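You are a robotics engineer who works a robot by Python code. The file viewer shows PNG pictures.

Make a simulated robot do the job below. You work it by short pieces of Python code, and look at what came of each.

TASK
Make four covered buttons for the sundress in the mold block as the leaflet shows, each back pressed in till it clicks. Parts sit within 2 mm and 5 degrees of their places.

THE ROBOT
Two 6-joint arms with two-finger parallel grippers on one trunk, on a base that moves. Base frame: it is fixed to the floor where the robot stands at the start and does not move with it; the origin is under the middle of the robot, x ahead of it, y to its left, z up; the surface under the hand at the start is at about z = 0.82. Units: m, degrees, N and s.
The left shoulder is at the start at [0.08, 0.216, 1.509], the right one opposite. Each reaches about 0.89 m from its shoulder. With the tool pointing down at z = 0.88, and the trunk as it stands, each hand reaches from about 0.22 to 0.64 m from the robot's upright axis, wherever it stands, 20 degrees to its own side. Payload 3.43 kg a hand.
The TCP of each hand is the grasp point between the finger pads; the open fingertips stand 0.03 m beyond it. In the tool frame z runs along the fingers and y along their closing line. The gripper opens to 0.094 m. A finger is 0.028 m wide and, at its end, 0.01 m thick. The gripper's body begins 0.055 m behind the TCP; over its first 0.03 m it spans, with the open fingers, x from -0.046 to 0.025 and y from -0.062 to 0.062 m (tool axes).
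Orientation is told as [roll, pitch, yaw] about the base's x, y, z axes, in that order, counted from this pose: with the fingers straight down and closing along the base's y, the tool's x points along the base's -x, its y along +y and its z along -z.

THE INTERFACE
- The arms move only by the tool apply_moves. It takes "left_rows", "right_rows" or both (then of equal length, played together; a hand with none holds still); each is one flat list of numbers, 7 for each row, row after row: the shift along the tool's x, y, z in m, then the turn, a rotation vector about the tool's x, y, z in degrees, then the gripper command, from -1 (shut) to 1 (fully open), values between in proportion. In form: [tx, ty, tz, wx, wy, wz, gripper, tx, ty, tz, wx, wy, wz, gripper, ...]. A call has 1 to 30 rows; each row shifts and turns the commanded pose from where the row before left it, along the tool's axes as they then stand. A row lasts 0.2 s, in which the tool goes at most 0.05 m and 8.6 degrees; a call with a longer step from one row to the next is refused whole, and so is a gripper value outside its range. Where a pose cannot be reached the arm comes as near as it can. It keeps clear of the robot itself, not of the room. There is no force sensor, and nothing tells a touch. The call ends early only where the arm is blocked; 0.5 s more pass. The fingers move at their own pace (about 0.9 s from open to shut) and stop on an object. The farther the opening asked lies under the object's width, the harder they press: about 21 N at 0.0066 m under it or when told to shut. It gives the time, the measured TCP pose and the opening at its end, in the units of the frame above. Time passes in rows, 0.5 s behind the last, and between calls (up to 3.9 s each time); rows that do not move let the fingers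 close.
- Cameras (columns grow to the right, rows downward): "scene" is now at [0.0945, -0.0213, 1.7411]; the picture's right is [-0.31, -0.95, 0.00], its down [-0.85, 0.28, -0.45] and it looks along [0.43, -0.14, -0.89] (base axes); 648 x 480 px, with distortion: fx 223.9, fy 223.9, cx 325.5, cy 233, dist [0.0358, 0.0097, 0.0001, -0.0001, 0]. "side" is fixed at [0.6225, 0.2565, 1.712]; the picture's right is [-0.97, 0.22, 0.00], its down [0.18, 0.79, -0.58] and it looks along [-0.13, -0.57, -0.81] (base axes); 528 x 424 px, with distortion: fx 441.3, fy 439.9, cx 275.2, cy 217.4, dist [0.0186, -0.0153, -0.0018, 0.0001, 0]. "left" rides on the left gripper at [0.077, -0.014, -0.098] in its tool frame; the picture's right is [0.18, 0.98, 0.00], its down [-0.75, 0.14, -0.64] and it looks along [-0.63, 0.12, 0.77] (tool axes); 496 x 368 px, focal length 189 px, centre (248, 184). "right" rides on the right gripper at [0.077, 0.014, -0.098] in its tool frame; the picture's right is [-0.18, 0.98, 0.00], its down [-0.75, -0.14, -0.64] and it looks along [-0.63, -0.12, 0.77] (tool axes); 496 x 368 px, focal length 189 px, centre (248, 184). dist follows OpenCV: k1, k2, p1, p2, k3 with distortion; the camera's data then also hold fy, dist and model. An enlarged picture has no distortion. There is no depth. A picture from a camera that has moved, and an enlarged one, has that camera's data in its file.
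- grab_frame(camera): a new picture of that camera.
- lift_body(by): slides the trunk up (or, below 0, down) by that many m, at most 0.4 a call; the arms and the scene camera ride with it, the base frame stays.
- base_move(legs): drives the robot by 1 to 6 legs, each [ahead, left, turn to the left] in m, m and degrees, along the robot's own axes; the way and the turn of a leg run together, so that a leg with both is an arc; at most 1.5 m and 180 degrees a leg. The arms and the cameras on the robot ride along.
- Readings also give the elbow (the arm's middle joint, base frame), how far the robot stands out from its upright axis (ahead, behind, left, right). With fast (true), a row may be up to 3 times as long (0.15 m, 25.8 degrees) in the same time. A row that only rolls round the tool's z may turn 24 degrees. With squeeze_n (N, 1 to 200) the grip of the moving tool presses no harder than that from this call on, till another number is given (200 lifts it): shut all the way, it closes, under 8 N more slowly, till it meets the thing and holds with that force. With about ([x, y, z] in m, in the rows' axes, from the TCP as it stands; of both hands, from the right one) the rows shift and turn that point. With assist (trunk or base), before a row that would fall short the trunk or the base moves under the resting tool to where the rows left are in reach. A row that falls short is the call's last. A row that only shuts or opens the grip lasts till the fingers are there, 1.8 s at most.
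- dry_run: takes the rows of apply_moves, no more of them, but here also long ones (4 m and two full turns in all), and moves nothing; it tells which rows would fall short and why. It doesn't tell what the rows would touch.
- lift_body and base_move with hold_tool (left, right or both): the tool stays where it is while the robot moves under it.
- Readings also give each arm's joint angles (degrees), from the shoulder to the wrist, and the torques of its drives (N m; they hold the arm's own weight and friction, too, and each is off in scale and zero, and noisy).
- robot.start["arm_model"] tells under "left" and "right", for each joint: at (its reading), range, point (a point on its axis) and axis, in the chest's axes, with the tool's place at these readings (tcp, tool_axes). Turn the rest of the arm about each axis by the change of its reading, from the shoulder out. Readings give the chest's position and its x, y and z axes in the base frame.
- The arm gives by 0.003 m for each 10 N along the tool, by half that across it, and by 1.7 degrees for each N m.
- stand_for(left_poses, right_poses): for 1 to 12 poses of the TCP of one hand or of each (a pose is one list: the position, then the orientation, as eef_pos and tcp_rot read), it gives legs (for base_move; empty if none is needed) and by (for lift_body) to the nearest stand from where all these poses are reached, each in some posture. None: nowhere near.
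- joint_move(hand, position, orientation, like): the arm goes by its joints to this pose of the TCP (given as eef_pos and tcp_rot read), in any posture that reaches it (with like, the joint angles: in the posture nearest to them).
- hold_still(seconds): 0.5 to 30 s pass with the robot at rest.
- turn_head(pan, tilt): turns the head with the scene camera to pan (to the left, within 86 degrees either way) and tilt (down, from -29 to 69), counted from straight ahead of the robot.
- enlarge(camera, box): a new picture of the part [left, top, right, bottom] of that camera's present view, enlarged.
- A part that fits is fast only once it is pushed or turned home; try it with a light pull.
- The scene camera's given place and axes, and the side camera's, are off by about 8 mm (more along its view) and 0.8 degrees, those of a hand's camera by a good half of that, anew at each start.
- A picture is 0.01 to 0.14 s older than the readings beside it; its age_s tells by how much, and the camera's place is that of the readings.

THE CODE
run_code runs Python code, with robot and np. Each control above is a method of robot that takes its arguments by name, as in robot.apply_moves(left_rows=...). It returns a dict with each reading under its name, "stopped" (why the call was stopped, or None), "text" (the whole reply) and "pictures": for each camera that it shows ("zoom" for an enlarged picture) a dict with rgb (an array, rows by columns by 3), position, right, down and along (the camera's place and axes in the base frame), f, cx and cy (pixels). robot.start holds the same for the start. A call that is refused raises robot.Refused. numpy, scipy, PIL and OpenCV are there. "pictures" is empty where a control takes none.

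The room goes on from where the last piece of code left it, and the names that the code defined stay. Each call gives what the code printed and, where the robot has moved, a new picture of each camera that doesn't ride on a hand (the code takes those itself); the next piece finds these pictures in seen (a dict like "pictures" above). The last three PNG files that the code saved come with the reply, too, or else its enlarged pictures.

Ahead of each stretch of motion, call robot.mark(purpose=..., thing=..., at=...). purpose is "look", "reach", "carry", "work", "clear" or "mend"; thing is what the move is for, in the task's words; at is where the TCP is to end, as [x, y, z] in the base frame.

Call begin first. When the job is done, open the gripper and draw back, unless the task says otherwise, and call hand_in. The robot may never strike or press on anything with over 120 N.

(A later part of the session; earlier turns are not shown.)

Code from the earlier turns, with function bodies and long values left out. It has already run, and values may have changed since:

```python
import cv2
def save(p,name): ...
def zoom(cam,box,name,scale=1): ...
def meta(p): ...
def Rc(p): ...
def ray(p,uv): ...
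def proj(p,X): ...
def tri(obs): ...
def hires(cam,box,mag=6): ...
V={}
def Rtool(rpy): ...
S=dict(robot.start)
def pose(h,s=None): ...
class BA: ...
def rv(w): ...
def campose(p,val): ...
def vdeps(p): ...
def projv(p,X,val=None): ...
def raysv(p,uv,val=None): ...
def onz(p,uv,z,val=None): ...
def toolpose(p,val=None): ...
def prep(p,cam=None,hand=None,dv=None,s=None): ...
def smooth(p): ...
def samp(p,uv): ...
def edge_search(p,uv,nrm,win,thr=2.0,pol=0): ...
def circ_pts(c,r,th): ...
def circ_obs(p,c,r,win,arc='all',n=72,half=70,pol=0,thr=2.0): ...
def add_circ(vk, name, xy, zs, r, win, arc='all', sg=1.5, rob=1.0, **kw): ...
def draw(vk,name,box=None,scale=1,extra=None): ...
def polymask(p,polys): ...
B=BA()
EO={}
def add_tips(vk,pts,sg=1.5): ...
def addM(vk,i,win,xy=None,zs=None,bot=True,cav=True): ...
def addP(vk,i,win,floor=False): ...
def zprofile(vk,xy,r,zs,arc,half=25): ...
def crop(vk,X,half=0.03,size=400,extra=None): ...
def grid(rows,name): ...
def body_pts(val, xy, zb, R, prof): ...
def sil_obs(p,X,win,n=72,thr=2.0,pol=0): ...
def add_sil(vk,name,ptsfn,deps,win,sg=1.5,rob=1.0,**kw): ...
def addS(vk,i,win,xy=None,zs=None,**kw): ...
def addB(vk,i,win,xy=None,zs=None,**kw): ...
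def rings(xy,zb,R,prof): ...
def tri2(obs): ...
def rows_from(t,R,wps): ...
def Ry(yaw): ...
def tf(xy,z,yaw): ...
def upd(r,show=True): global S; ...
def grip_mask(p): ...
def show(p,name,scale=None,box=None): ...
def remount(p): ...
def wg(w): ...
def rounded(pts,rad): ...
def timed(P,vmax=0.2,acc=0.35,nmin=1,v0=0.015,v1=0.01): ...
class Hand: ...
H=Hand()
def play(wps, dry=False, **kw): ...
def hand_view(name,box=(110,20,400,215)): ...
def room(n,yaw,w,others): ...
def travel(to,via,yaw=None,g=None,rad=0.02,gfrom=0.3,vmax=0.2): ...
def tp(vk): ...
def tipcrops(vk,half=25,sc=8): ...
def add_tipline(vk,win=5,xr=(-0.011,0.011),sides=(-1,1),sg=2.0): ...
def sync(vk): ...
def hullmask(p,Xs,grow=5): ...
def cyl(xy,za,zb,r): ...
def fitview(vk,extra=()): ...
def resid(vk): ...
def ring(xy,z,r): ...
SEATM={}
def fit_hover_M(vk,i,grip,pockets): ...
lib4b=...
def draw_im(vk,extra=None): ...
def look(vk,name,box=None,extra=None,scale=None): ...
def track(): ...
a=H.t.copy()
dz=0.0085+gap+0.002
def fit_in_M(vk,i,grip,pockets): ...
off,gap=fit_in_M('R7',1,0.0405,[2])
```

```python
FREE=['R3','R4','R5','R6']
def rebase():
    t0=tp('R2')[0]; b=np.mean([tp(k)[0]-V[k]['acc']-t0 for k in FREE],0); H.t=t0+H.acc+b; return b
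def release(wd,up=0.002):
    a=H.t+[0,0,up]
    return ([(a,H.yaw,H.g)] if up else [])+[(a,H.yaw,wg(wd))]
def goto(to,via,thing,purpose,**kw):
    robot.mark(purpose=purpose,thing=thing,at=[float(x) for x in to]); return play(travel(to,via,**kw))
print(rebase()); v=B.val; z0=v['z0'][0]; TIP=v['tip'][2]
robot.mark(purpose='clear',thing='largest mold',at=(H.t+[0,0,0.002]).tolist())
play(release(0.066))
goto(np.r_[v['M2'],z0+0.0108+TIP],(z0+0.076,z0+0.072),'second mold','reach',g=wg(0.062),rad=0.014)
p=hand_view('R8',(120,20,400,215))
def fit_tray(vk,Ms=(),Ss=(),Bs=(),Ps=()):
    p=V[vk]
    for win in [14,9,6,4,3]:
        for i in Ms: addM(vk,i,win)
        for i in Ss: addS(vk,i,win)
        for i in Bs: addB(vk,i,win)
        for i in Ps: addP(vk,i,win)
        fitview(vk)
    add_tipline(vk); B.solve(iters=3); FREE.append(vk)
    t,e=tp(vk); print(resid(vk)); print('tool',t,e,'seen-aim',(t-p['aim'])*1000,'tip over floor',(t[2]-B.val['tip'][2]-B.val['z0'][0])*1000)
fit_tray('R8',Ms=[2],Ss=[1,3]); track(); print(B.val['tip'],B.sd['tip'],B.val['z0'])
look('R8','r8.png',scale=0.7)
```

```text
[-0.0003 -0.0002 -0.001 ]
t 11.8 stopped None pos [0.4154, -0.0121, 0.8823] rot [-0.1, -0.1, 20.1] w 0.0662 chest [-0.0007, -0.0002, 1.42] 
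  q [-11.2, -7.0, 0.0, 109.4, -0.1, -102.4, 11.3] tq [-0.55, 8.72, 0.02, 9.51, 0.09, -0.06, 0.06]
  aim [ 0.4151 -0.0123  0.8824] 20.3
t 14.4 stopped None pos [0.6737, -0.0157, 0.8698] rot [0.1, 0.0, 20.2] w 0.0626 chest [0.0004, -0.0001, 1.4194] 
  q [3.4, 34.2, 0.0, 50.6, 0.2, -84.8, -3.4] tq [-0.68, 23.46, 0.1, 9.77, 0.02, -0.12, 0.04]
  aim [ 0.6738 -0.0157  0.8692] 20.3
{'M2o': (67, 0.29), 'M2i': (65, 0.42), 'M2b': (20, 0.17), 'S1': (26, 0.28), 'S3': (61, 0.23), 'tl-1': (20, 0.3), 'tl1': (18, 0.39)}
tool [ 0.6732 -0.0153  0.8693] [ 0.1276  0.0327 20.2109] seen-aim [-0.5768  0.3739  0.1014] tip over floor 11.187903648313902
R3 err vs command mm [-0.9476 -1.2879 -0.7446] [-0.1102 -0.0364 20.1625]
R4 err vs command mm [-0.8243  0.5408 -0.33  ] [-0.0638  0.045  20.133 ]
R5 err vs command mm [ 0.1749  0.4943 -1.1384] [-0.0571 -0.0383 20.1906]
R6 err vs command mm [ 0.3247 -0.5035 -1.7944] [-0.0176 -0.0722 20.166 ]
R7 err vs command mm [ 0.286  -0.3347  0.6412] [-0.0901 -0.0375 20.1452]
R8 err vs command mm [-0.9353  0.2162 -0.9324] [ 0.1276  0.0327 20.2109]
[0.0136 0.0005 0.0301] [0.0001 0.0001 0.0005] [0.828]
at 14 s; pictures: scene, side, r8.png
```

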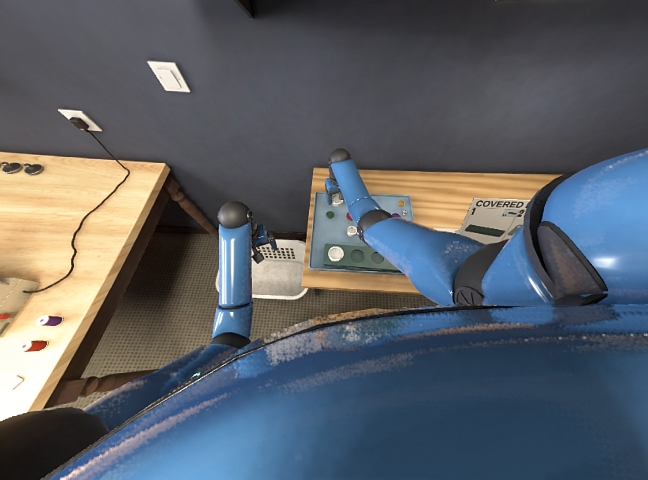

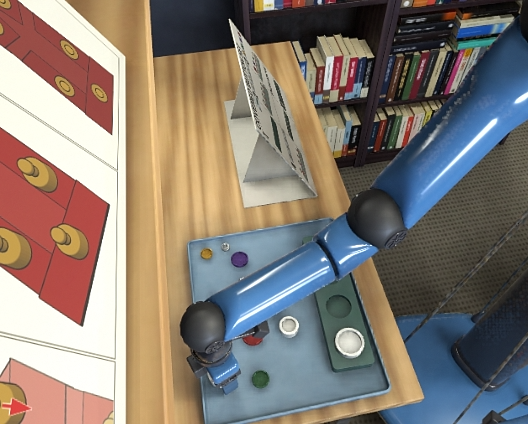

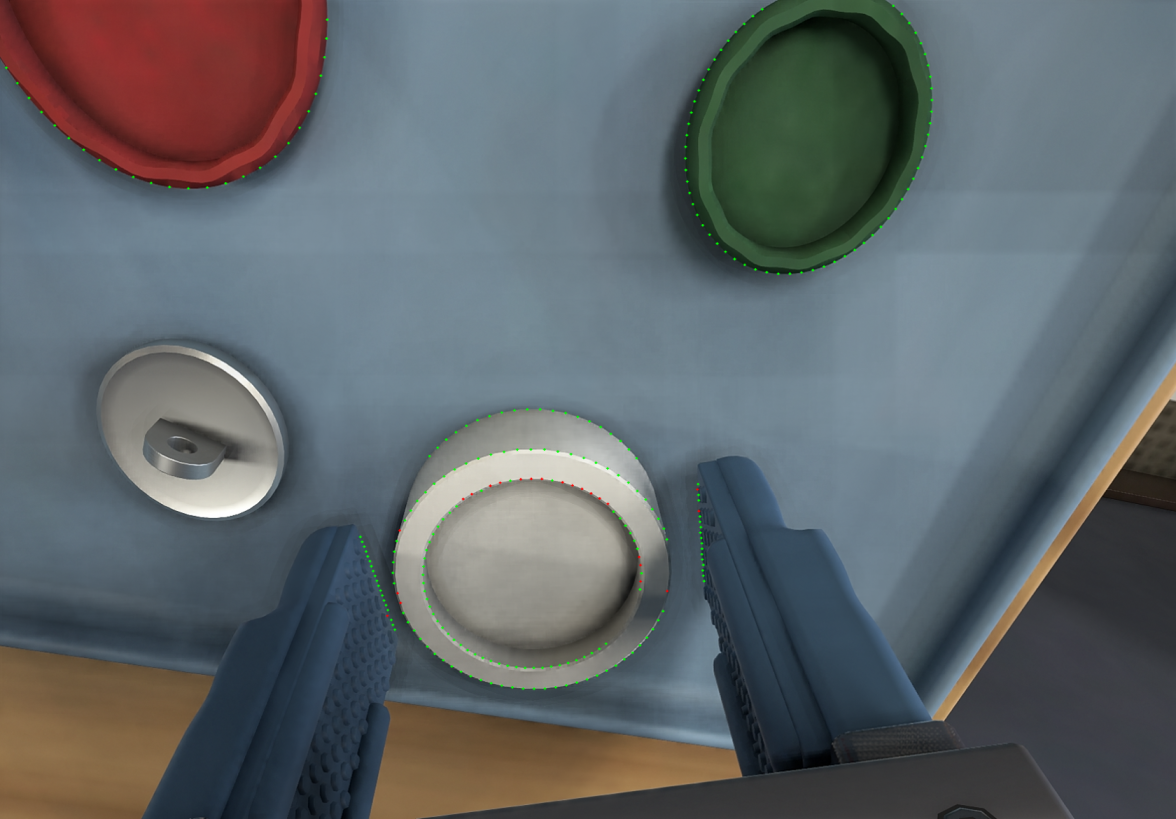

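```python
v=B.val
B.val['dP'][:]=0.0081;B.mean['dP'][:]=0.0081;B.sig['dP'][:]=0.0003
ZM=[(1,'z0'),(1,'hP'),(-1,'dP'),(1,'hM')]
def seatM(i,vk): B.add(f'm{i}',B.val['h'+vk],0.0006); SEATM[i]=(f'm{i}',ZM)
seatM(1,'R7')
def held_off(n,vk):
    t,e=tp(vk); ax=np.array([np.cos(np.radians(e[2])),np.sin(np.radians(e[2]))]); return ax*((B.val[n]-t[:2])@ax), t[2]-B.val['z0'][0]
def shut(thing):
    robot.mark(purpose='reach',thing=thing,at=H.t.tolist()); play([(H.t,H.yaw,-1)])
ho,grip=held_off('M2','R8'); print(ho,grip); rebase()
shut('second mold')
assert abs(S['right_gripper_width']-0.0515)<0.002
z0=v['z0'][0]; zt=z0+grip+0.038
goto(np.r_[v['P2']-ho,z0+v['hP'][0]+grip+0.003],(zt,zt),'second mold','carry',rad=0.014)
p=hand_view('R9',(110,20,420,215)); FREE.append('R9')
off,gap=fit_hover_M('R9',2,grip,[2,3]); track()
look('R9','r9.png',box=(0,350,1860,1150),scale=0.7)
```

```text
[0.0006 0.0002] 0.041319453110919335
t 15.5 stopped None pos [0.6741, -0.0161, 0.8694] rot [0.1, 0.0, 20.2] w 0.0505 chest [0.0002, -0.0002, 1.4194] 
  q [3.5, 34.4, 0.0, 50.2, 0.2, -84.6, -3.5] tq [-0.54, 24.45, 0.34, 9.19, 0.11, -0.05, 0.06]
  aim [ 0.6737 -0.0156  0.8693] 20.3
t 18.2 stopped None pos [0.4098, -0.0965, 0.8936] rot [0.2, 0.1, 20.1] w 0.0505 chest [0.0005, -0.0002, 1.4194] 
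  q [3.5, -13.1, 0.0, 116.9, 0.2, -103.9, -3.4] tq [-0.32, 5.26, 0.01, 10.5, 0.03, -0.03, 0.07]
  aim [ 0.4104 -0.0943  0.8938] 20.3
{'M2o': (50, 0.2), 'M2i': (65, 0.34), 'M2b': (20, 0.55), 'P3': (72, 0.35), 'M1o': (36, 0.3), 'M1i': (42, 0.36), 'P2': (9, 0.28)}
tool [ 0.4095 -0.0957  0.893 ] [ 0.1572  0.1281 20.2164] seen-aim [-0.8341 -1.3912 -0.8489]
held rel tool mm [0.473  0.0981] tip over mold bottom 11.245631568525077
to pocket mm [1.0497 1.5114] gap mm 2.1496542354838692
R3 err vs command mm [-0.9401 -1.3011 -0.7351] [-0.1101 -0.0358 20.1621]
R4 err vs command mm [-0.8053  0.5232 -0.3332] [-0.0637  0.0426 20.1302]
R5 err vs command mm [ 0.1946  0.4766 -1.1415] [-0.057  -0.0381 20.1912]
R6 err vs command mm [ 0.3542 -0.5262 -1.8153] [-0.0173 -0.0729 20.1667]
R7 err vs command mm [ 0.3126 -0.3565  0.628 ] [-0.0899 -0.0379 20.1459]
R8 err vs command mm [-0.9388  0.2125 -0.9181] [ 0.1274  0.0335 20.2108]
R9 err vs command mm [-1.2971 -1.4949 -1.8548] [ 0.1572  0.1281 20.2164]
at 18 s; pictures: scene, side, r9.png
```

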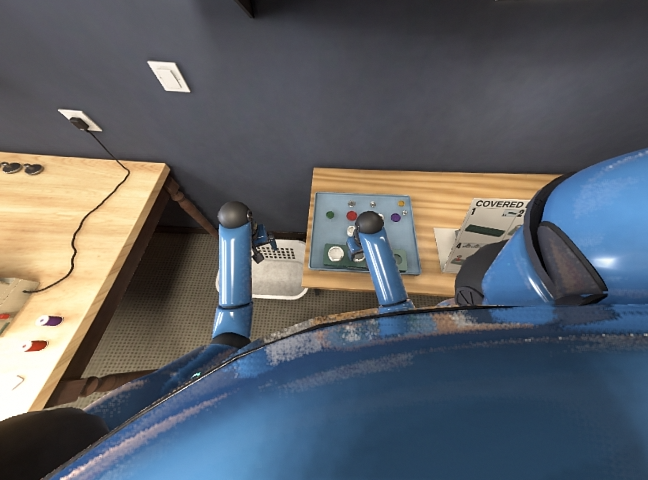

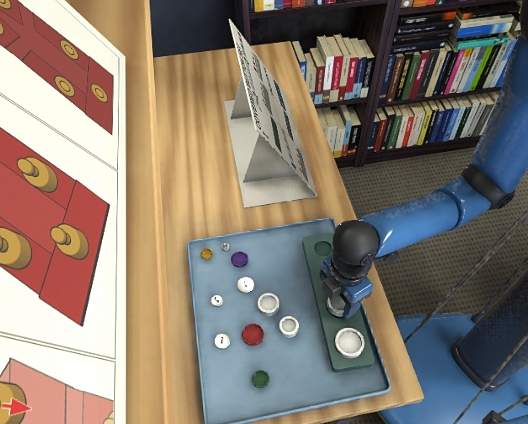

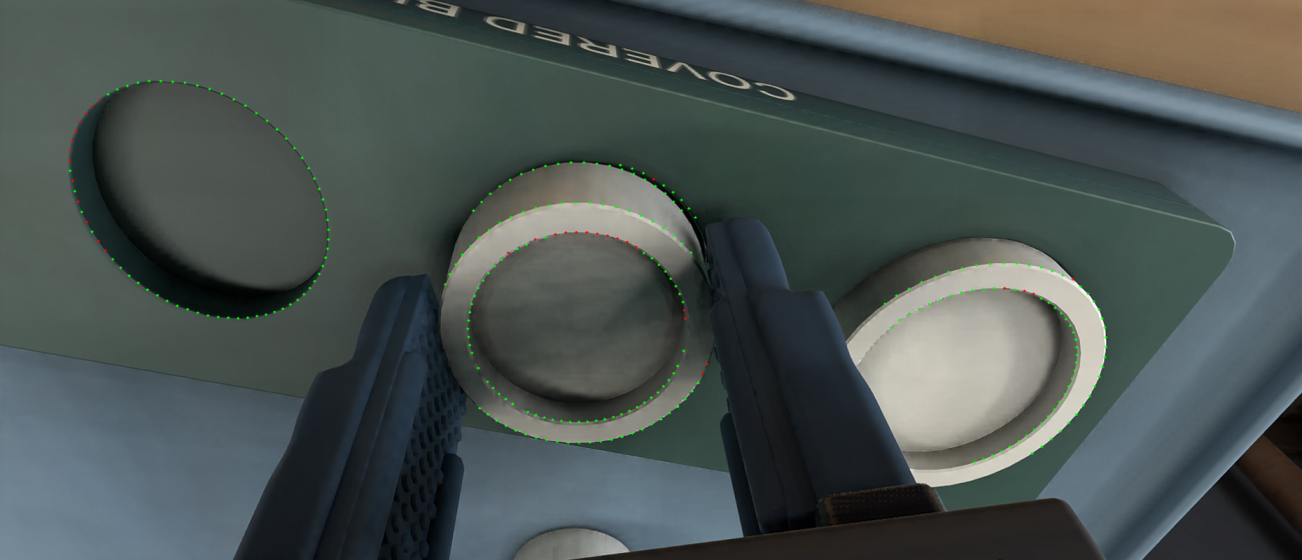

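```python
p=hand_view('R9b',(110,20,420,215))
print(V['R9']['raw'][1],p['raw'][1],p['age_s'])
off,gap=fit_hover_M('R9b',2,grip,[2,3])
print((tp('R9b')[0]-tp('R9')[0])*1000)
look('R9b','r9.png',box=(0,350,1860,1150),scale=0.4)
```

```text
[ 0.3328 -0.1089  0.9908] [ 0.3328 -0.1089  0.9908] 0.097
{'M2o': (50, 0.22), 'M2i': (65, 0.23), 'M2b': (20, 0.52), 'P3': (72, 0.33), 'M1o': (36, 0.3), 'M1i': (42, 0.39), 'P2': (8, 0.23)}
tool [ 0.4095 -0.0957  0.893 ] [ 0.1555  0.1282 20.2147] seen-aim [-0.83   -1.3922 -0.8269]
held rel tool mm [0.4623 0.0948] tip over mold bottom 11.230655925574696
to pocket mm [1.063  1.5087] gap mm 2.152353383245577
[-0.001  -0.0017 -0.0016]
at 18 s; pictures: r9.png
```

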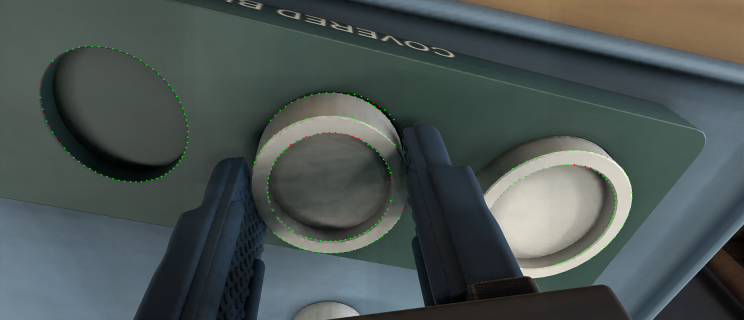

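```python
for k in [k for k in B.terms if k[0]=='R9b']: B.terms.pop(k)
V.pop('R9b')
def err(vk): return tp(vk)[0]-V[vk]['acc']-tp('R2')[0]
def expected(vk,rho=0.55):
    b=rebase(); e=err(vk); d=(1-rho)*(b-e)   # expected change of the error
    H.t=tp(vk)[0]+d+(H.acc-V[vk]['acc']); return d
def enter(vk,off,gap,depth=0.002,rho=0.55):
    expected(vk,rho); a=tp(vk)[0]; xy=a[:2]+off; z1=a[2]-gap
    return play([(np.r_[xy,max(z1+0.0015,min(H.t[2],a[2]-gap*0.4))],H.yaw,H.g),(np.r_[xy,z1],H.yaw,H.g),(np.r_[xy,z1-depth],H.yaw,H.g)])
def home(vk,off,dz,over=0.002):
    expected(vk); a=tp(vk)[0]; tgt=np.r_[a[:2]+off,a[2]-dz-over]; s=H.t.copy()
    return play([(s+(tgt-s)*np.array([1,1,f]),H.yaw,H.g) for f in (0.35,0.7,0.9,1.0)])
enter('R9',off,gap)
p=hand_view('R10',(110,60,420,215))
off,gap=fit_in_M('R10',2,grip,[3]); print('err',err('R10')*1000)
if gap<-0.001:
    FREE.append('R10'); home('R10',off,0.0081+gap)
    p=hand_view('R11',(110,60,420,215)); off,gap=fit_in_M('R11',2,grip,[3]); print('err',err('R11')*1000)
    look('R11','r.png',scale=0.6)
else: look('R10','r.png',scale=0.8)
```

```text
t 19.1 stopped None pos [0.4109, -0.0935, 0.8895] rot [0.2, 0.1, 20.1] w 0.0505 chest [0.0004, -0.0002, 1.4194] 
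  q [3.2, -12.8, 0.0, 115.9, 0.2, -103.2, -3.1] tq [-0.49, 5.92, -0.06, 9.93, 0.05, 0.01, 0.09]
  aim [ 0.4106 -0.0942  0.8888] 20.3
{'M2o': (49, 0.18), 'M2i': (68, 0.27), 'P3': (72, 0.3), 'M1o': (35, 0.29), 'M1i': (39, 0.3)}
tool [ 0.4112 -0.0941  0.8888] [ 0.2024  0.1909 20.206 ] seen-aim [ 0.5584  0.149  -0.0725]
held rel tool mm [0.4836 0.1087] tip over mold bottom 11.295272157850118
to pocket mm [-0.5965 -0.1426] gap mm -2.1710016228926667
err [-0.4042 -0.8587 -1.6081]
t 20.1 stopped None pos [0.4099, -0.0934, 0.8829] rot [0.2, -0.1, 20.3] w 0.0505 chest [-0.0001, -0.0002, 1.4195] 
  q [3.2, -13.0, 0.0, 115.0, 0.2, -102.1, -3.1] tq [-0.3, 5.24, 0.08, 8.06, 0.14, -0.02, 0.01]
  aim [ 0.4106 -0.0942  0.8808] 20.3
{'M2o': (49, 0.19), 'M2i': (72, 0.25), 'P3': (72, 0.35), 'M1o': (32, 0.26), 'M1i': (33, 0.44)}
tool [ 0.4106 -0.094   0.8828] [ 0.1885  0.009  20.23  ] seen-aim [0.0247 0.1709 1.9641]
held rel tool mm [0.4618 0.1134] tip over mold bottom 11.125440518478511
to pocket mm [-0.0217 -0.1597] gap mm -8.002842959675384
err [-0.4253 -0.512   0.5205]
at 20 s; pictures: scene, side, r.png
```

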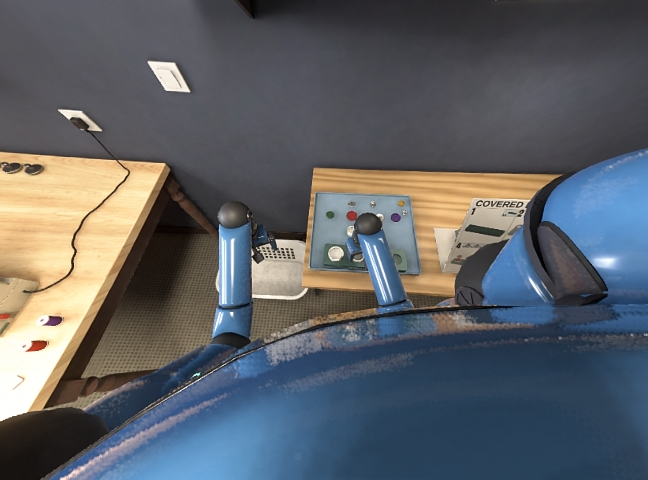

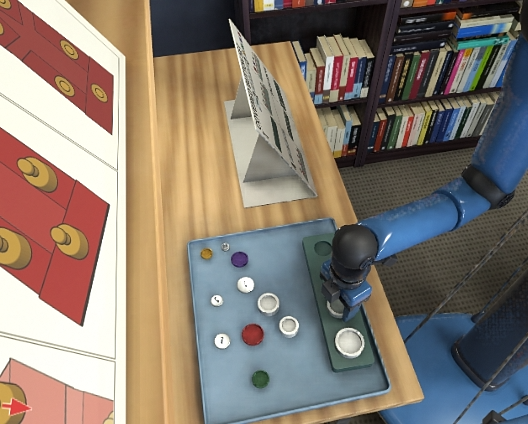

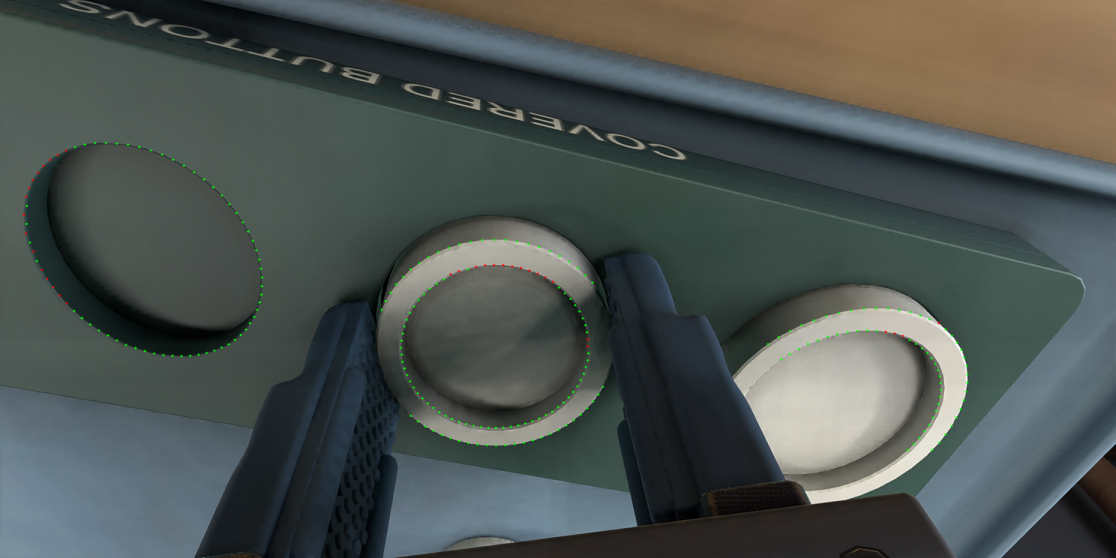

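```python
seatM(2,'R11'); rebase(); v=B.val; z0=v['z0'][0]; TIP=v['tip'][2]
robot.mark(purpose='clear',thing='second mold',at=(H.t+[0,0,0.002]).tolist())
play(release(0.058))
goto(np.r_[v['M3'],z0+0.0108+TIP],(z0+0.074,z0+0.070),'third mold','reach',g=wg(0.058),rad=0.014)
p=hand_view('R12',(120,60,400,215))
fit_tray('R12',Ms=[3,4],Ss=[1]); print('err',err('R12')*1000)
look('R12','r1.png',scale=0.7)
ho,grip=held_off('M3','R12'); print(ho,grip); rebase()
assert np.linalg.norm(v['M3']-tp('R12')[0][:2])<0.003 and 0.0395<grip<0.043
shut('third mold')
assert abs(S['right_gripper_width']-0.045)<0.002
z0=v['z0'][0]; zt=z0+grip+0.038
goto(np.r_[v['P3']-ho,z0+v['hP'][0]+grip+0.003],(zt,zt),'third mold','carry',rad=0.014)
p=hand_view('R13',(110,60,420,215)); FREE.append('R13')
off,gap=fit_hover_M('R13',3,grip,[3,4]); print('err',err('R13')*1000)
look('R13','r2.png',scale=0.7)
```

```text
t 21.1 stopped None pos [0.41, -0.093, 0.8829] rot [0.2, -0.1, 20.3] w 0.0584 chest [0.0003, -0.0002, 1.4194] 
  q [3.1, -13.1, 0.0, 115.2, 0.2, -102.2, -3.1] tq [-0.69, 4.89, 0.61, 10.01, 0.06, -0.06, 0.02]
  aim [ 0.4105 -0.094   0.8831] 20.3
t 23.2 stopped None pos [0.5531, -0.1366, 0.869] rot [0.2, 0.1, 20.2] w 0.0584 chest [0.0002, -0.0002, 1.4194] 
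  q [14.9, 7.9, 0.0, 90.3, 0.1, -98.3, -14.9] tq [-0.88, 13.87, 0.22, 10.05, 0.03, -0.01, 0.06]
  aim [ 0.5538 -0.1362  0.869 ] 20.3
{'M3o': (66, 0.34), 'M3i': (71, 0.29), 'M3b': (20, 0.11), 'M4o': (52, 0.13), 'M4i': (59, 0.21), 'M4b': (20, 0.25), 'S1': (14, 0.61), 'tl-1': (18, 0.46), 'tl1': (20, 0.73)}
tool [ 0.5537 -0.136   0.8697] [ 0.1624  0.1353 20.2226] seen-aim [-0.0888  0.2019  0.6982] tip over floor 11.49609388936701
err [-0.6951 -0.2238 -0.4467]
[0. 0.] 0.04162644829865281
t 24.5 stopped None pos [0.5526, -0.1365, 0.8688] rot [0.1, 0.1, 20.2] w 0.0447 chest [0.0002, -0.0002, 1.4194] 
  q [14.9, 7.9, 0.0, 90.3, 0.1, -98.3, -14.8] tq [-0.38, 14.41, 0.07, 9.72, 0.09, -0.04, 0.03]
  aim [ 0.5538 -0.1362  0.869 ] 20.3
t 26.7 stopped None pos [0.4077, -0.1697, 0.8939] rot [0.2, 0.1, 20.2] w 0.0447 chest [0.0008, -0.0002, 1.4194] 
  q [19.3, -15.3, 0.0, 118.8, 0.1, -103.6, -19.3] tq [-0.92, 4.01, -0.04, 10.35, 0.03, 0.0, 0.09]
  aim [ 0.4065 -0.17    0.8942] 20.3
{'M3o': (46, 0.13), 'M3i': (67, 0.33), 'M3b': (20, 0.59), 'P4': (72, 0.25), 'M1o': (15, 0.15), 'M1i': (12, 0.41), 'M2o': (42, 0.2), 'M2i': (45, 0.26), 'P3': (28, 0.31)}
tool [ 0.4078 -0.1701  0.893 ] [ 0.2032  0.113  20.2345] seen-aim [ 1.3401 -0.0896 -1.1922]
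held rel tool mm [0.1831 0.1363] tip over mold bottom 10.965361434602084
to pocket mm [-1.4938 -0.0235] gap mm 2.2969120738447932
err [ 0.7573 -0.4979 -2.3406]
at 27 s; pictures: scene, side, r1.png, r2.png
```

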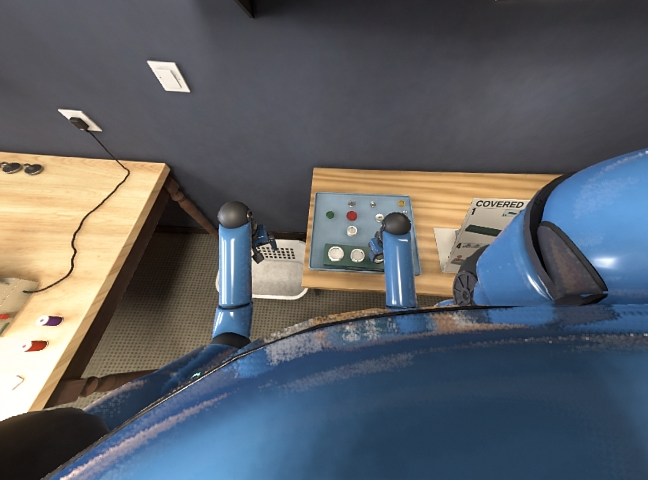

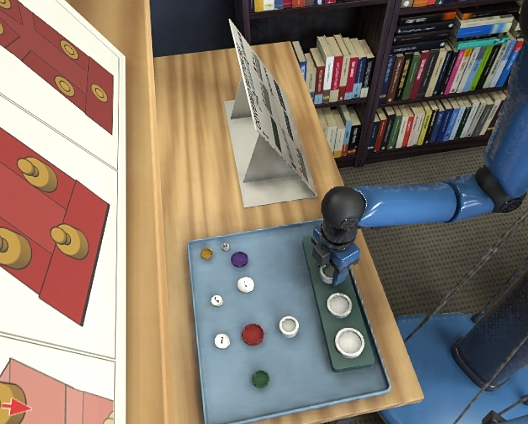

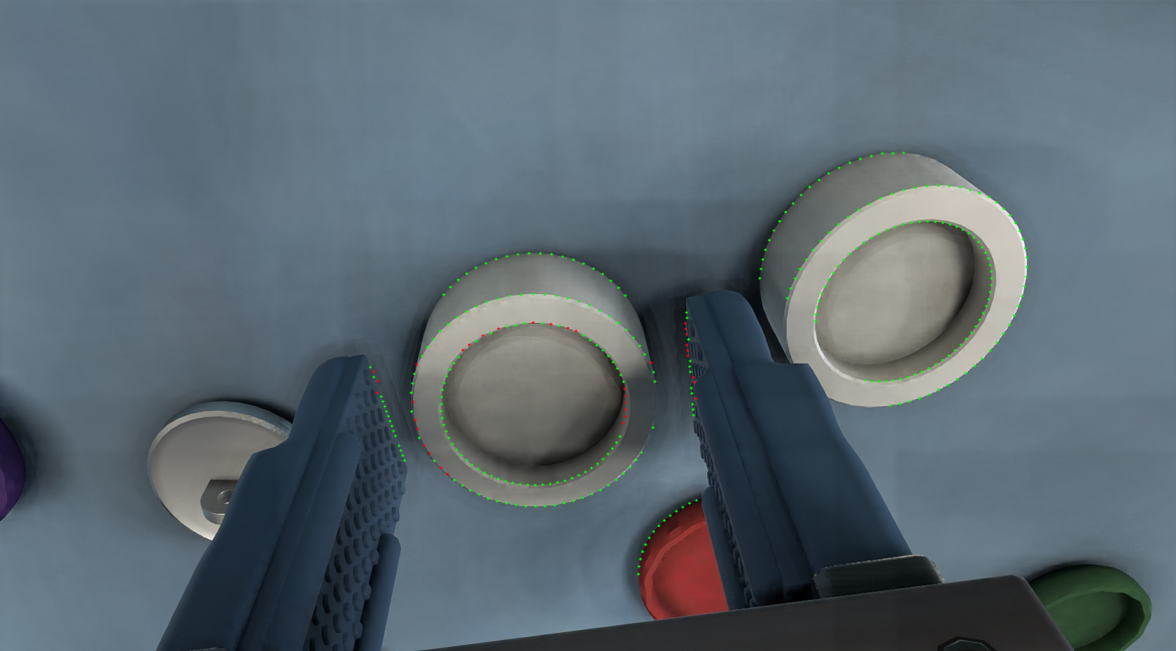

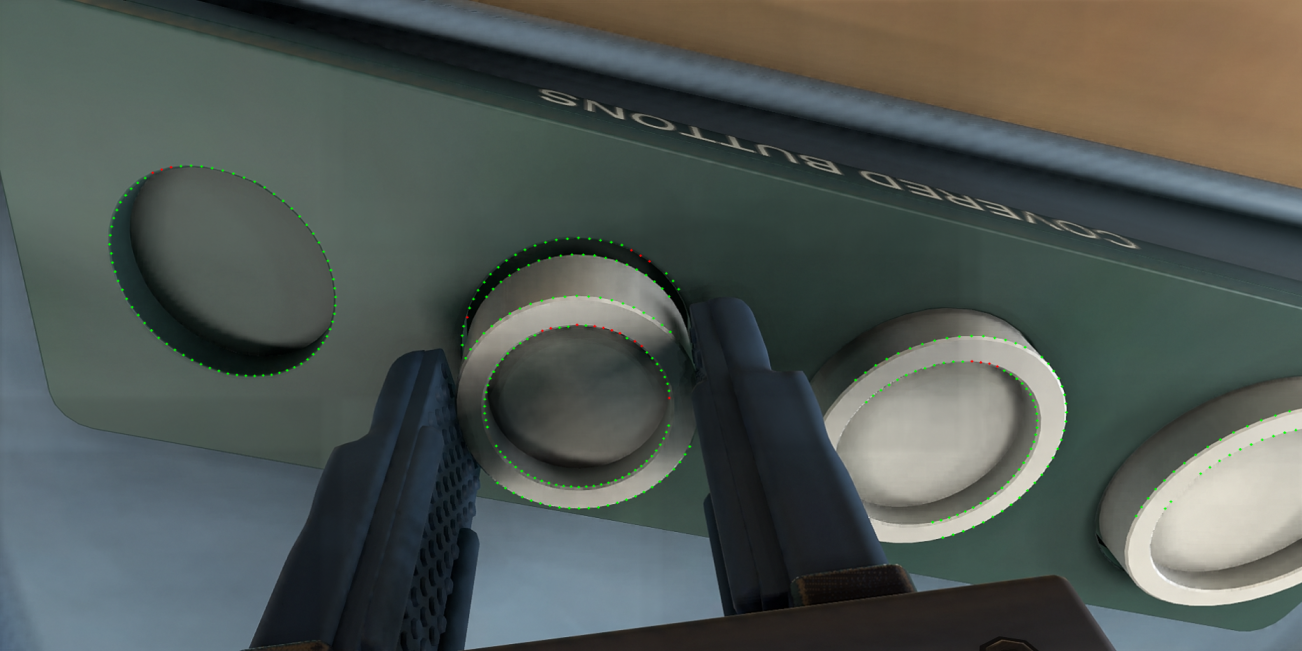

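```python
enter('R13',off,gap)
p=hand_view('R14',(110,60,420,215))
off,gap=fit_in_M('R14',3,grip,[4]); print('err',err('R14')*1000)
if gap<-0.001:
    FREE.append('R14'); home('R14',off,0.0081+gap)
    p=hand_view('R15',(110,60,420,215)); off,gap=fit_in_M('R15',3,grip,[4]); print('err',err('R15')*1000)
    look('R15','r.png',scale=0.6)
else: look('R14','r.png',scale=0.8)
```

```text
t 27.6 stopped None pos [0.4066, -0.17, 0.8901] rot [0.2, 0.1, 20.2] w 0.0447 chest [0.0003, -0.0002, 1.4194] 
  q [19.3, -15.5, 0.0, 118.3, 0.1, -102.9, -19.3] tq [-0.23, 4.35, -0.1, 9.79, 0.06, 0.05, 0.1]
  aim [ 0.4063 -0.1701  0.8887] 20.3
{'M3o': (46, 0.14), 'M3i': (67, 0.27), 'P4': (72, 0.3), 'M1o': (13, 0.22), 'M1i': (7, 0.44), 'M2o': (38, 0.21), 'M2i': (43, 0.21)}
tool [ 0.4063 -0.17    0.8894] [ 0.1753  0.0887 20.2265] seen-aim [-0.0703  0.1304  0.727 ]
held rel tool mm [0.2263 0.1273] tip over mold bottom 10.988052476019552
to pocket mm [ 0.0018 -0.0891] gap mm -1.3390584058130781
err [ 0.1769 -0.3456 -1.1541]
t 28.5 stopped None pos [0.4059, -0.17, 0.8834] rot [0.1, 0.0, 20.2] w 0.0447 chest [-0.0015, 0.0006, 1.4185] 
  q [19.3, -15.5, 0.0, 117.1, 0.1, -101.7, -19.2] tq [-0.55, 3.3, 0.2, 6.46, 0.12, 0.14, 0.08]
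  aim [ 0.4063 -0.17    0.8807] 20.3
{'M3o': (47, 0.14), 'M3i': (68, 0.19), 'P4': (72, 0.29), 'M1o': (8, 0.09), 'M1i': (6, 0.64), 'M2o': (33, 0.19), 'M2i': (37, 0.3)}
tool [ 0.4065 -0.1699  0.8829] [ 0.1122  0.0233 20.2153] seen-aim [0.2298 0.1527 2.207 ]
held rel tool mm [0.2273 0.1022] tip over mold bottom 10.932105299733752
to pocket mm [-0.235  -0.1078] gap mm -7.871382096016427
err [ 0.1679 -0.2355  1.    ]
at 29 s; pictures: scene, side, r.png
```

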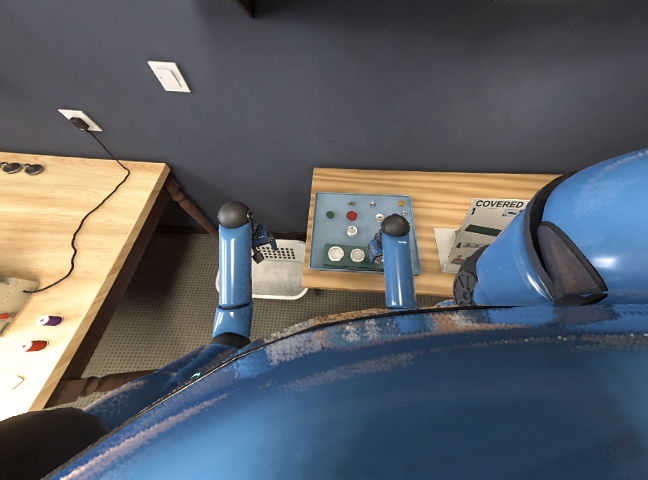

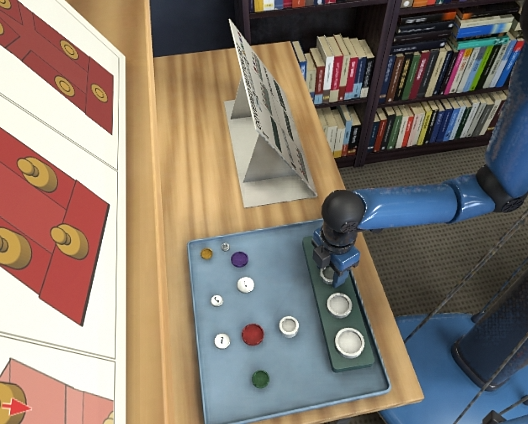

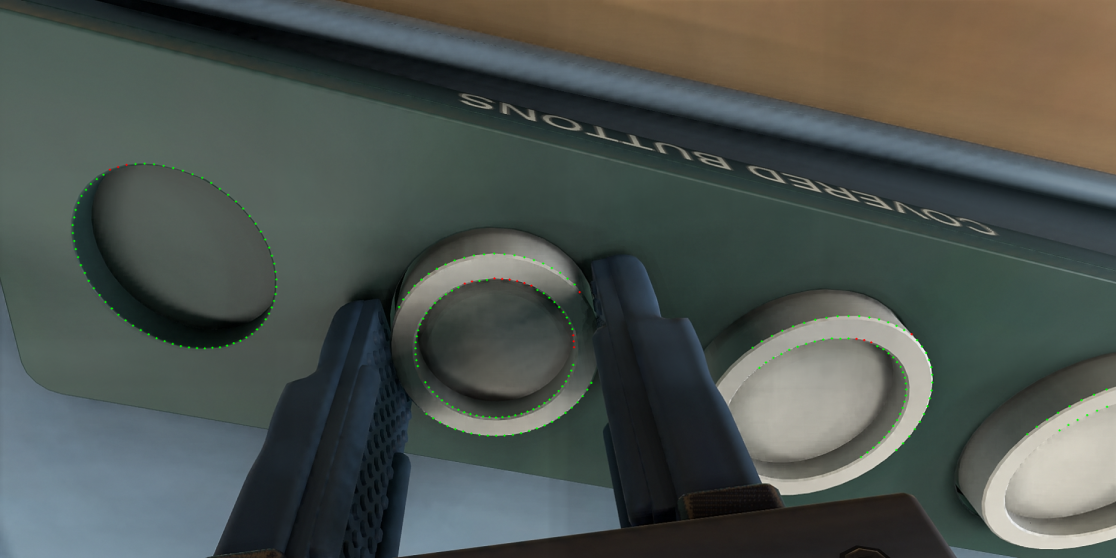

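```python
seatM(3,'R15'); rebase(); v=B.val; z0=v['z0'][0]; TIP=v['tip'][2]
robot.mark(purpose='clear',thing='third mold',at=(H.t+[0,0,0.002]).tolist())
play(release(0.053))
goto(np.r_[v['M4'],z0+0.0108+TIP],(z0+0.076,z0+0.070),'smallest mold','reach',g=wg(0.053),rad=0.014)
p=hand_view('R16',(120,60,400,215))
fit_tray('R16',Ms=[4],Ss=[1,3]); print('err',err('R16')*1000)
look('R16','r1.png',scale=0.7)
ho,grip=held_off('M4','R16'); print(ho,grip); rebase()
assert np.linalg.norm(v['M4']-tp('R16')[0][:2])<0.003 and 0.0393<grip<0.043
shut('smallest mold')
assert abs(S['right_gripper_width']-0.039)<0.002
z0=v['z0'][0]; zt=z0+grip+0.042
goto(np.r_[v['P4']-ho,z0+v['hP'][0]+grip+0.003],(zt,zt),'smallest mold','carry',rad=0.014)
p=hand_view('R17',(150,60,470,215)); FREE.append('R17')
off,gap=fit_hover_M('R17',4,grip,[4]); print('err',err('R17')*1000)
look('R17','r2.png',scale=0.7)
```

```text
t 29.4 stopped None pos [0.4054, -0.17, 0.8831] rot [0.1, 0.1, 20.2] w 0.0525 chest [-0.001, 0.0004, 1.4183] 
  q [19.2, -15.7, 0.0, 117.2, 0.1, -101.7, -19.2] tq [-0.26, 5.19, 0.17, 9.58, 0.04, -0.05, -0.01]
  aim [ 0.406  -0.1701  0.8826] 20.3
t 31.7 stopped None pos [0.522, -0.0757, 0.8692] rot [0.0, -0.1, 20.3] w 0.0525 chest [0.0004, 0.0001, 1.4188] 
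  q [5.5, 4.5, 0.0, 94.4, 0.0, -99.0, -5.5] tq [-0.77, 13.7, 0.32, 9.37, 0.06, 0.04, 0.13]
  aim [ 0.523  -0.0776  0.8691] 20.3
{'M4o': (64, 0.35), 'M4i': (56, 0.29), 'M4b': (20, 0.19), 'S1': (21, 0.34), 'tl-1': (20, 0.81), 'tl1': (19, 1.35)}
tool [ 0.5221 -0.0772  0.8694] [-0.0127 -0.037  20.2486] seen-aim [-0.9343  0.4065  0.3619] tip over floor 11.056156402722284
err [-1.3551 -0.0736 -0.8207]
[0.0007 0.0002] 0.041240152007819275
t 32.8 stopped None pos [0.5227, -0.0789, 0.8698] rot [0.0, -0.1, 20.3] w 0.0387 chest [0.0002, 0.0001, 1.4188] 
  q [5.7, 4.6, 0.0, 94.5, 0.0, -99.1, -5.7] tq [-0.39, 12.96, 0.16, 9.36, 0.06, 0.0, 0.12]
  aim [ 0.523  -0.0775  0.8691] 20.3
t 35.3 stopped None pos [0.4013, -0.24, 0.8942] rot [-0.1, 0.0, 20.4] w 0.0387 chest [0.0004, -0.0, 1.4188] 
  q [34.7, -15.1, 0.0, 118.8, 0.0, -103.7, -34.7] tq [-0.59, 5.34, -0.04, 9.26, 0.04, 0.02, 0.07]
  aim [ 0.4016 -0.24    0.894 ] 20.3
{'M4o': (44, 0.22), 'M4i': (58, 0.25), 'M4b': (20, 0.5), 'M1o': (17, 0.27), 'M1i': (19, 0.46), 'M2o': (40, 0.2), 'M2i': (38, 0.24), 'M3o': (42, 0.27), 'M3i': (44, 0.22), 'P4': (23, 0.79)}
tool [ 0.4009 -0.2395  0.8939] [ 0.0177  0.0586 20.2818] seen-aim [-0.7214  0.4923 -0.086 ]
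held rel tool mm [0.4337 0.1604] tip over mold bottom 10.916650849601222
to pocket mm [ 0.9106 -0.3312] gap mm 2.976666863582361
err [-1.1661  0.0793 -1.2781]
at 35 s; pictures: scene, side, r1.png, r2.png
```

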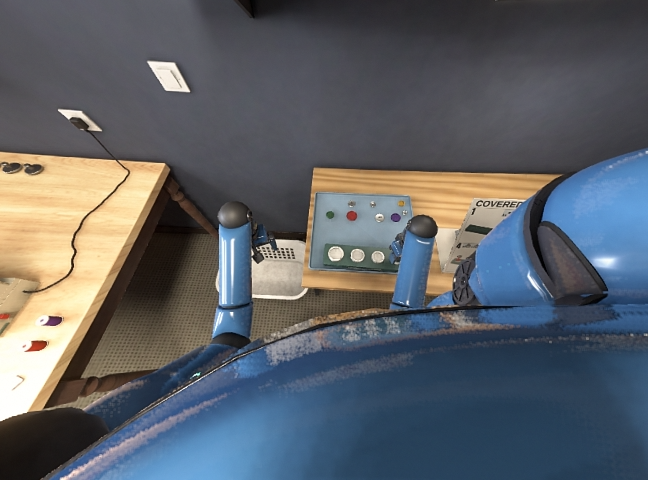

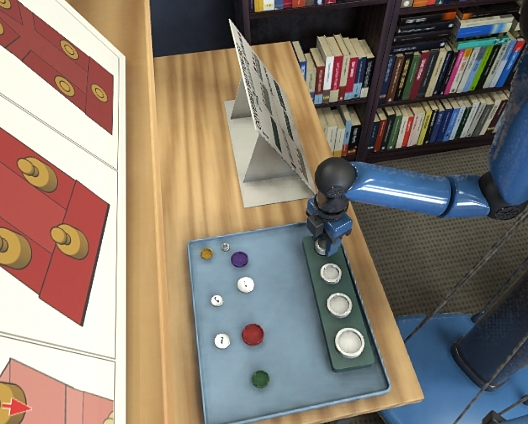

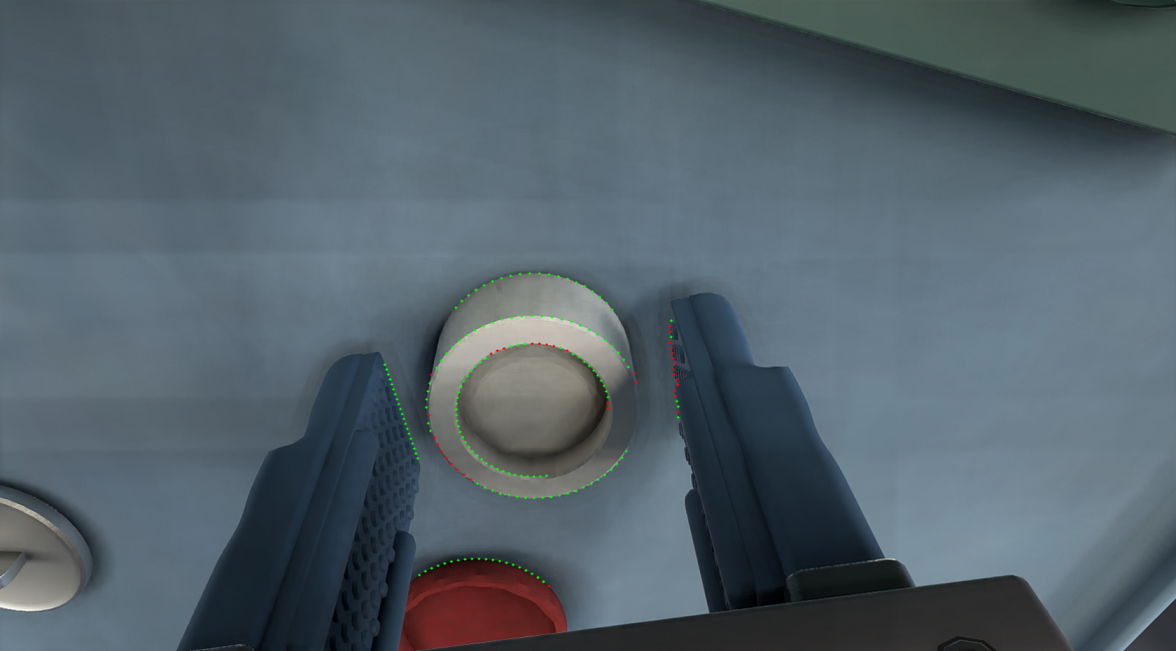

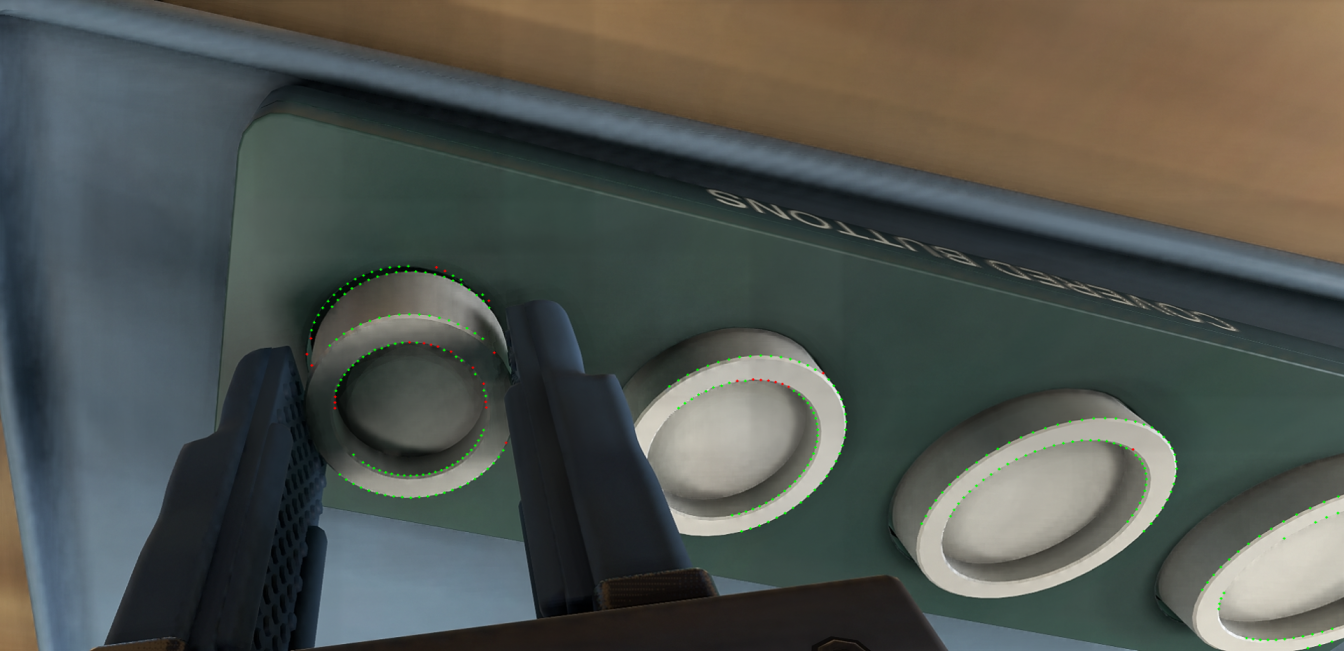

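```python
enter('R17',off,gap)
p=hand_view('R18',(150,60,470,215))
off,gap=fit_in_M('R18',4,grip,[]); print('err',err('R18')*1000)
if gap<-0.001:
    FREE.append('R18'); home('R18',off,0.0080+gap)
    p=hand_view('R19',(150,60,470,215)); off,gap=fit_in_M('R19',4,grip,[]); print('err',err('R19')*1000)
    look('R19','r.png',scale=0.6)
else: look('R18','r.png',scale=0.8)
```

```text
t 36.2 stopped None pos [0.4013, -0.24, 0.8887] rot [0.0, 0.1, 20.1] w 0.0387 chest [0.0004, -0.0, 1.4188] 
  q [34.7, -14.9, 0.0, 117.7, 0.0, -102.8, -34.7] tq [-0.46, 4.38, 0.39, 9.8, 0.07, 0.0, 0.03]
  aim [ 0.4018 -0.2398  0.8889] 20.3
{'M4o': (46, 0.18), 'M4i': (58, 0.15), 'M1o': (13, 0.18), 'M1i': (16, 0.24), 'M2o': (39, 0.15), 'M2i': (36, 0.3), 'M3o': (43, 0.22), 'M3i': (46, 0.2)}
tool [ 0.4021 -0.2396  0.8889] [ 0.0437  0.0908 20.1881] seen-aim [ 0.3474  0.1965 -0.0451]
held rel tool mm [0.5083 0.1762] tip over mold bottom 11.028995276182517
to pocket mm [-0.4492 -0.2428] gap mm -2.1067371694571264
err [-0.5108  0.1136 -1.2713]
t 37.2 stopped None pos [0.4011, -0.2402, 0.8837] rot [0.0, 0.0, 20.3] w 0.0387 chest [-0.001, -0.0002, 1.4195] 
  q [35.0, -15.0, 0.0, 116.7, 0.1, -101.7, -34.9] tq [-0.42, 3.94, 0.24, 7.03, -0.2, 0.24, -0.03]
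  aim [ 0.4017 -0.2399  0.881 ] 20.3
{'M4o': (46, 0.16), 'M4i': (62, 0.15), 'M1o': (11, 0.43), 'M2o': (36, 0.15), 'M2i': (33, 0.32), 'M3o': (37, 0.2), 'M3i': (45, 0.3), 'M1i': (7, 0.44)}
tool [ 0.4016 -0.2399  0.8832] [ 0.0753  0.015  20.2473] seen-aim [-0.1086 -0.0795  2.2242]
held rel tool mm [0.4951 0.1926] tip over mold bottom 10.969185582413749
to pocket mm [0.1025 0.0525] gap mm -7.682685990436995
err [-0.6139 -0.1345  0.9951]
at 37 s; pictures: scene, side, r.png
```

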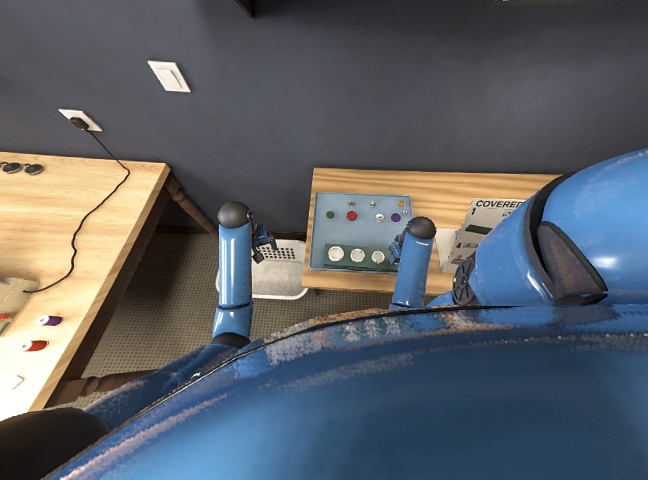

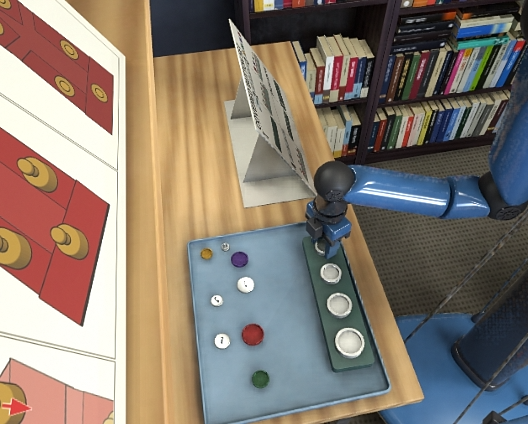

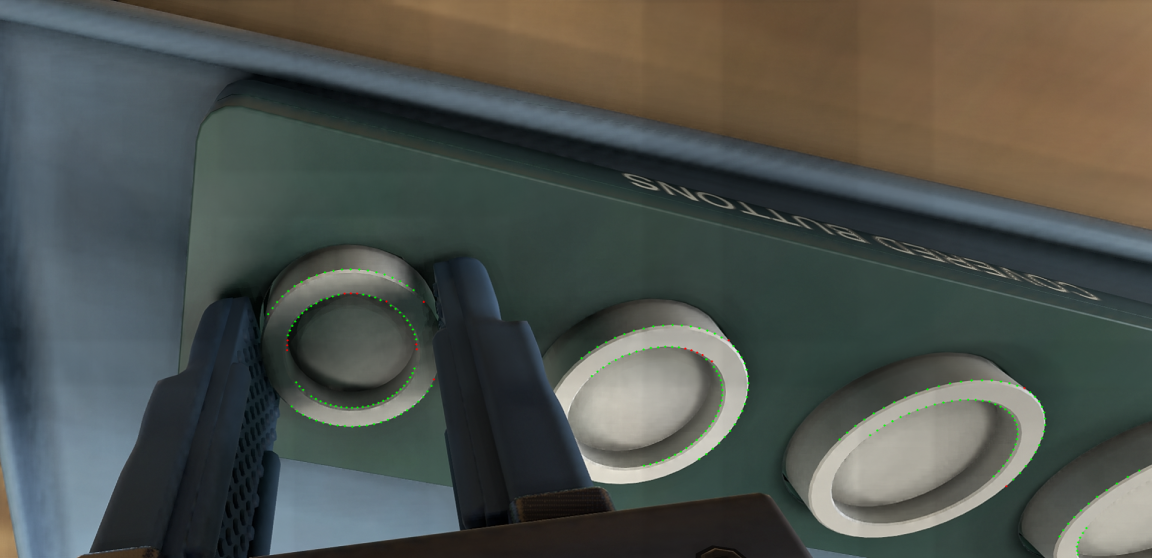

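```python
seatM(4,'R19'); v=B.val; z0=v['z0'][0]
for n in ['c_right','z0','tip','hM','hP','dP','RS','pS']+[f'riM{i}' for i in range(1,5)]: print(n,B.val[n]*1000,B.sd[n]*1000)
r3=v['RS'][0]-0.006
a=crop('R8',np.r_[v['S3'],z0+0.005],0.026,750); b=crop('R8',np.r_[v['B2'],z0+0.005],0.022,750)
c=crop('R3',np.r_[v['M4'],z0+0.012],0.03,750); d=crop('R12',np.r_[v['M4'],z0+0.012],0.03,750)
grid([[a,b],[c,d]],'a.png')
```

```text
c_right [ 1.1877  3.4826 -5.1719  5.5383 -1.4999  0.8196] [0.0848 0.2939 0.4177 0.4688 0.5611 0.5857]
z0 [828.1662] [0.4962]
tip [13.6144  0.6093 30.2049] [0.0904 0.0848 0.4288]
hM [18.2249] [0.0587]
hP [21.5435] [0.0877]
dP [8.0415] [0.1677]
RS [22.9273] [0.028]
pS [ 1.5852  0.0006  0.0035  3.0609 -0.0035  7.8637  0.7957  8.8224] [0.0636 0.01   0.0098 0.1364 0.0098 0.0973 0.3496 0.329 ]
riM1 [23.4324] [0.0235]
riM2 [20.4491] [0.0239]
riM3 [17.4591] [0.0196]
riM4 [14.4612] [0.0169]
at 37 s; pictures: a.png
```

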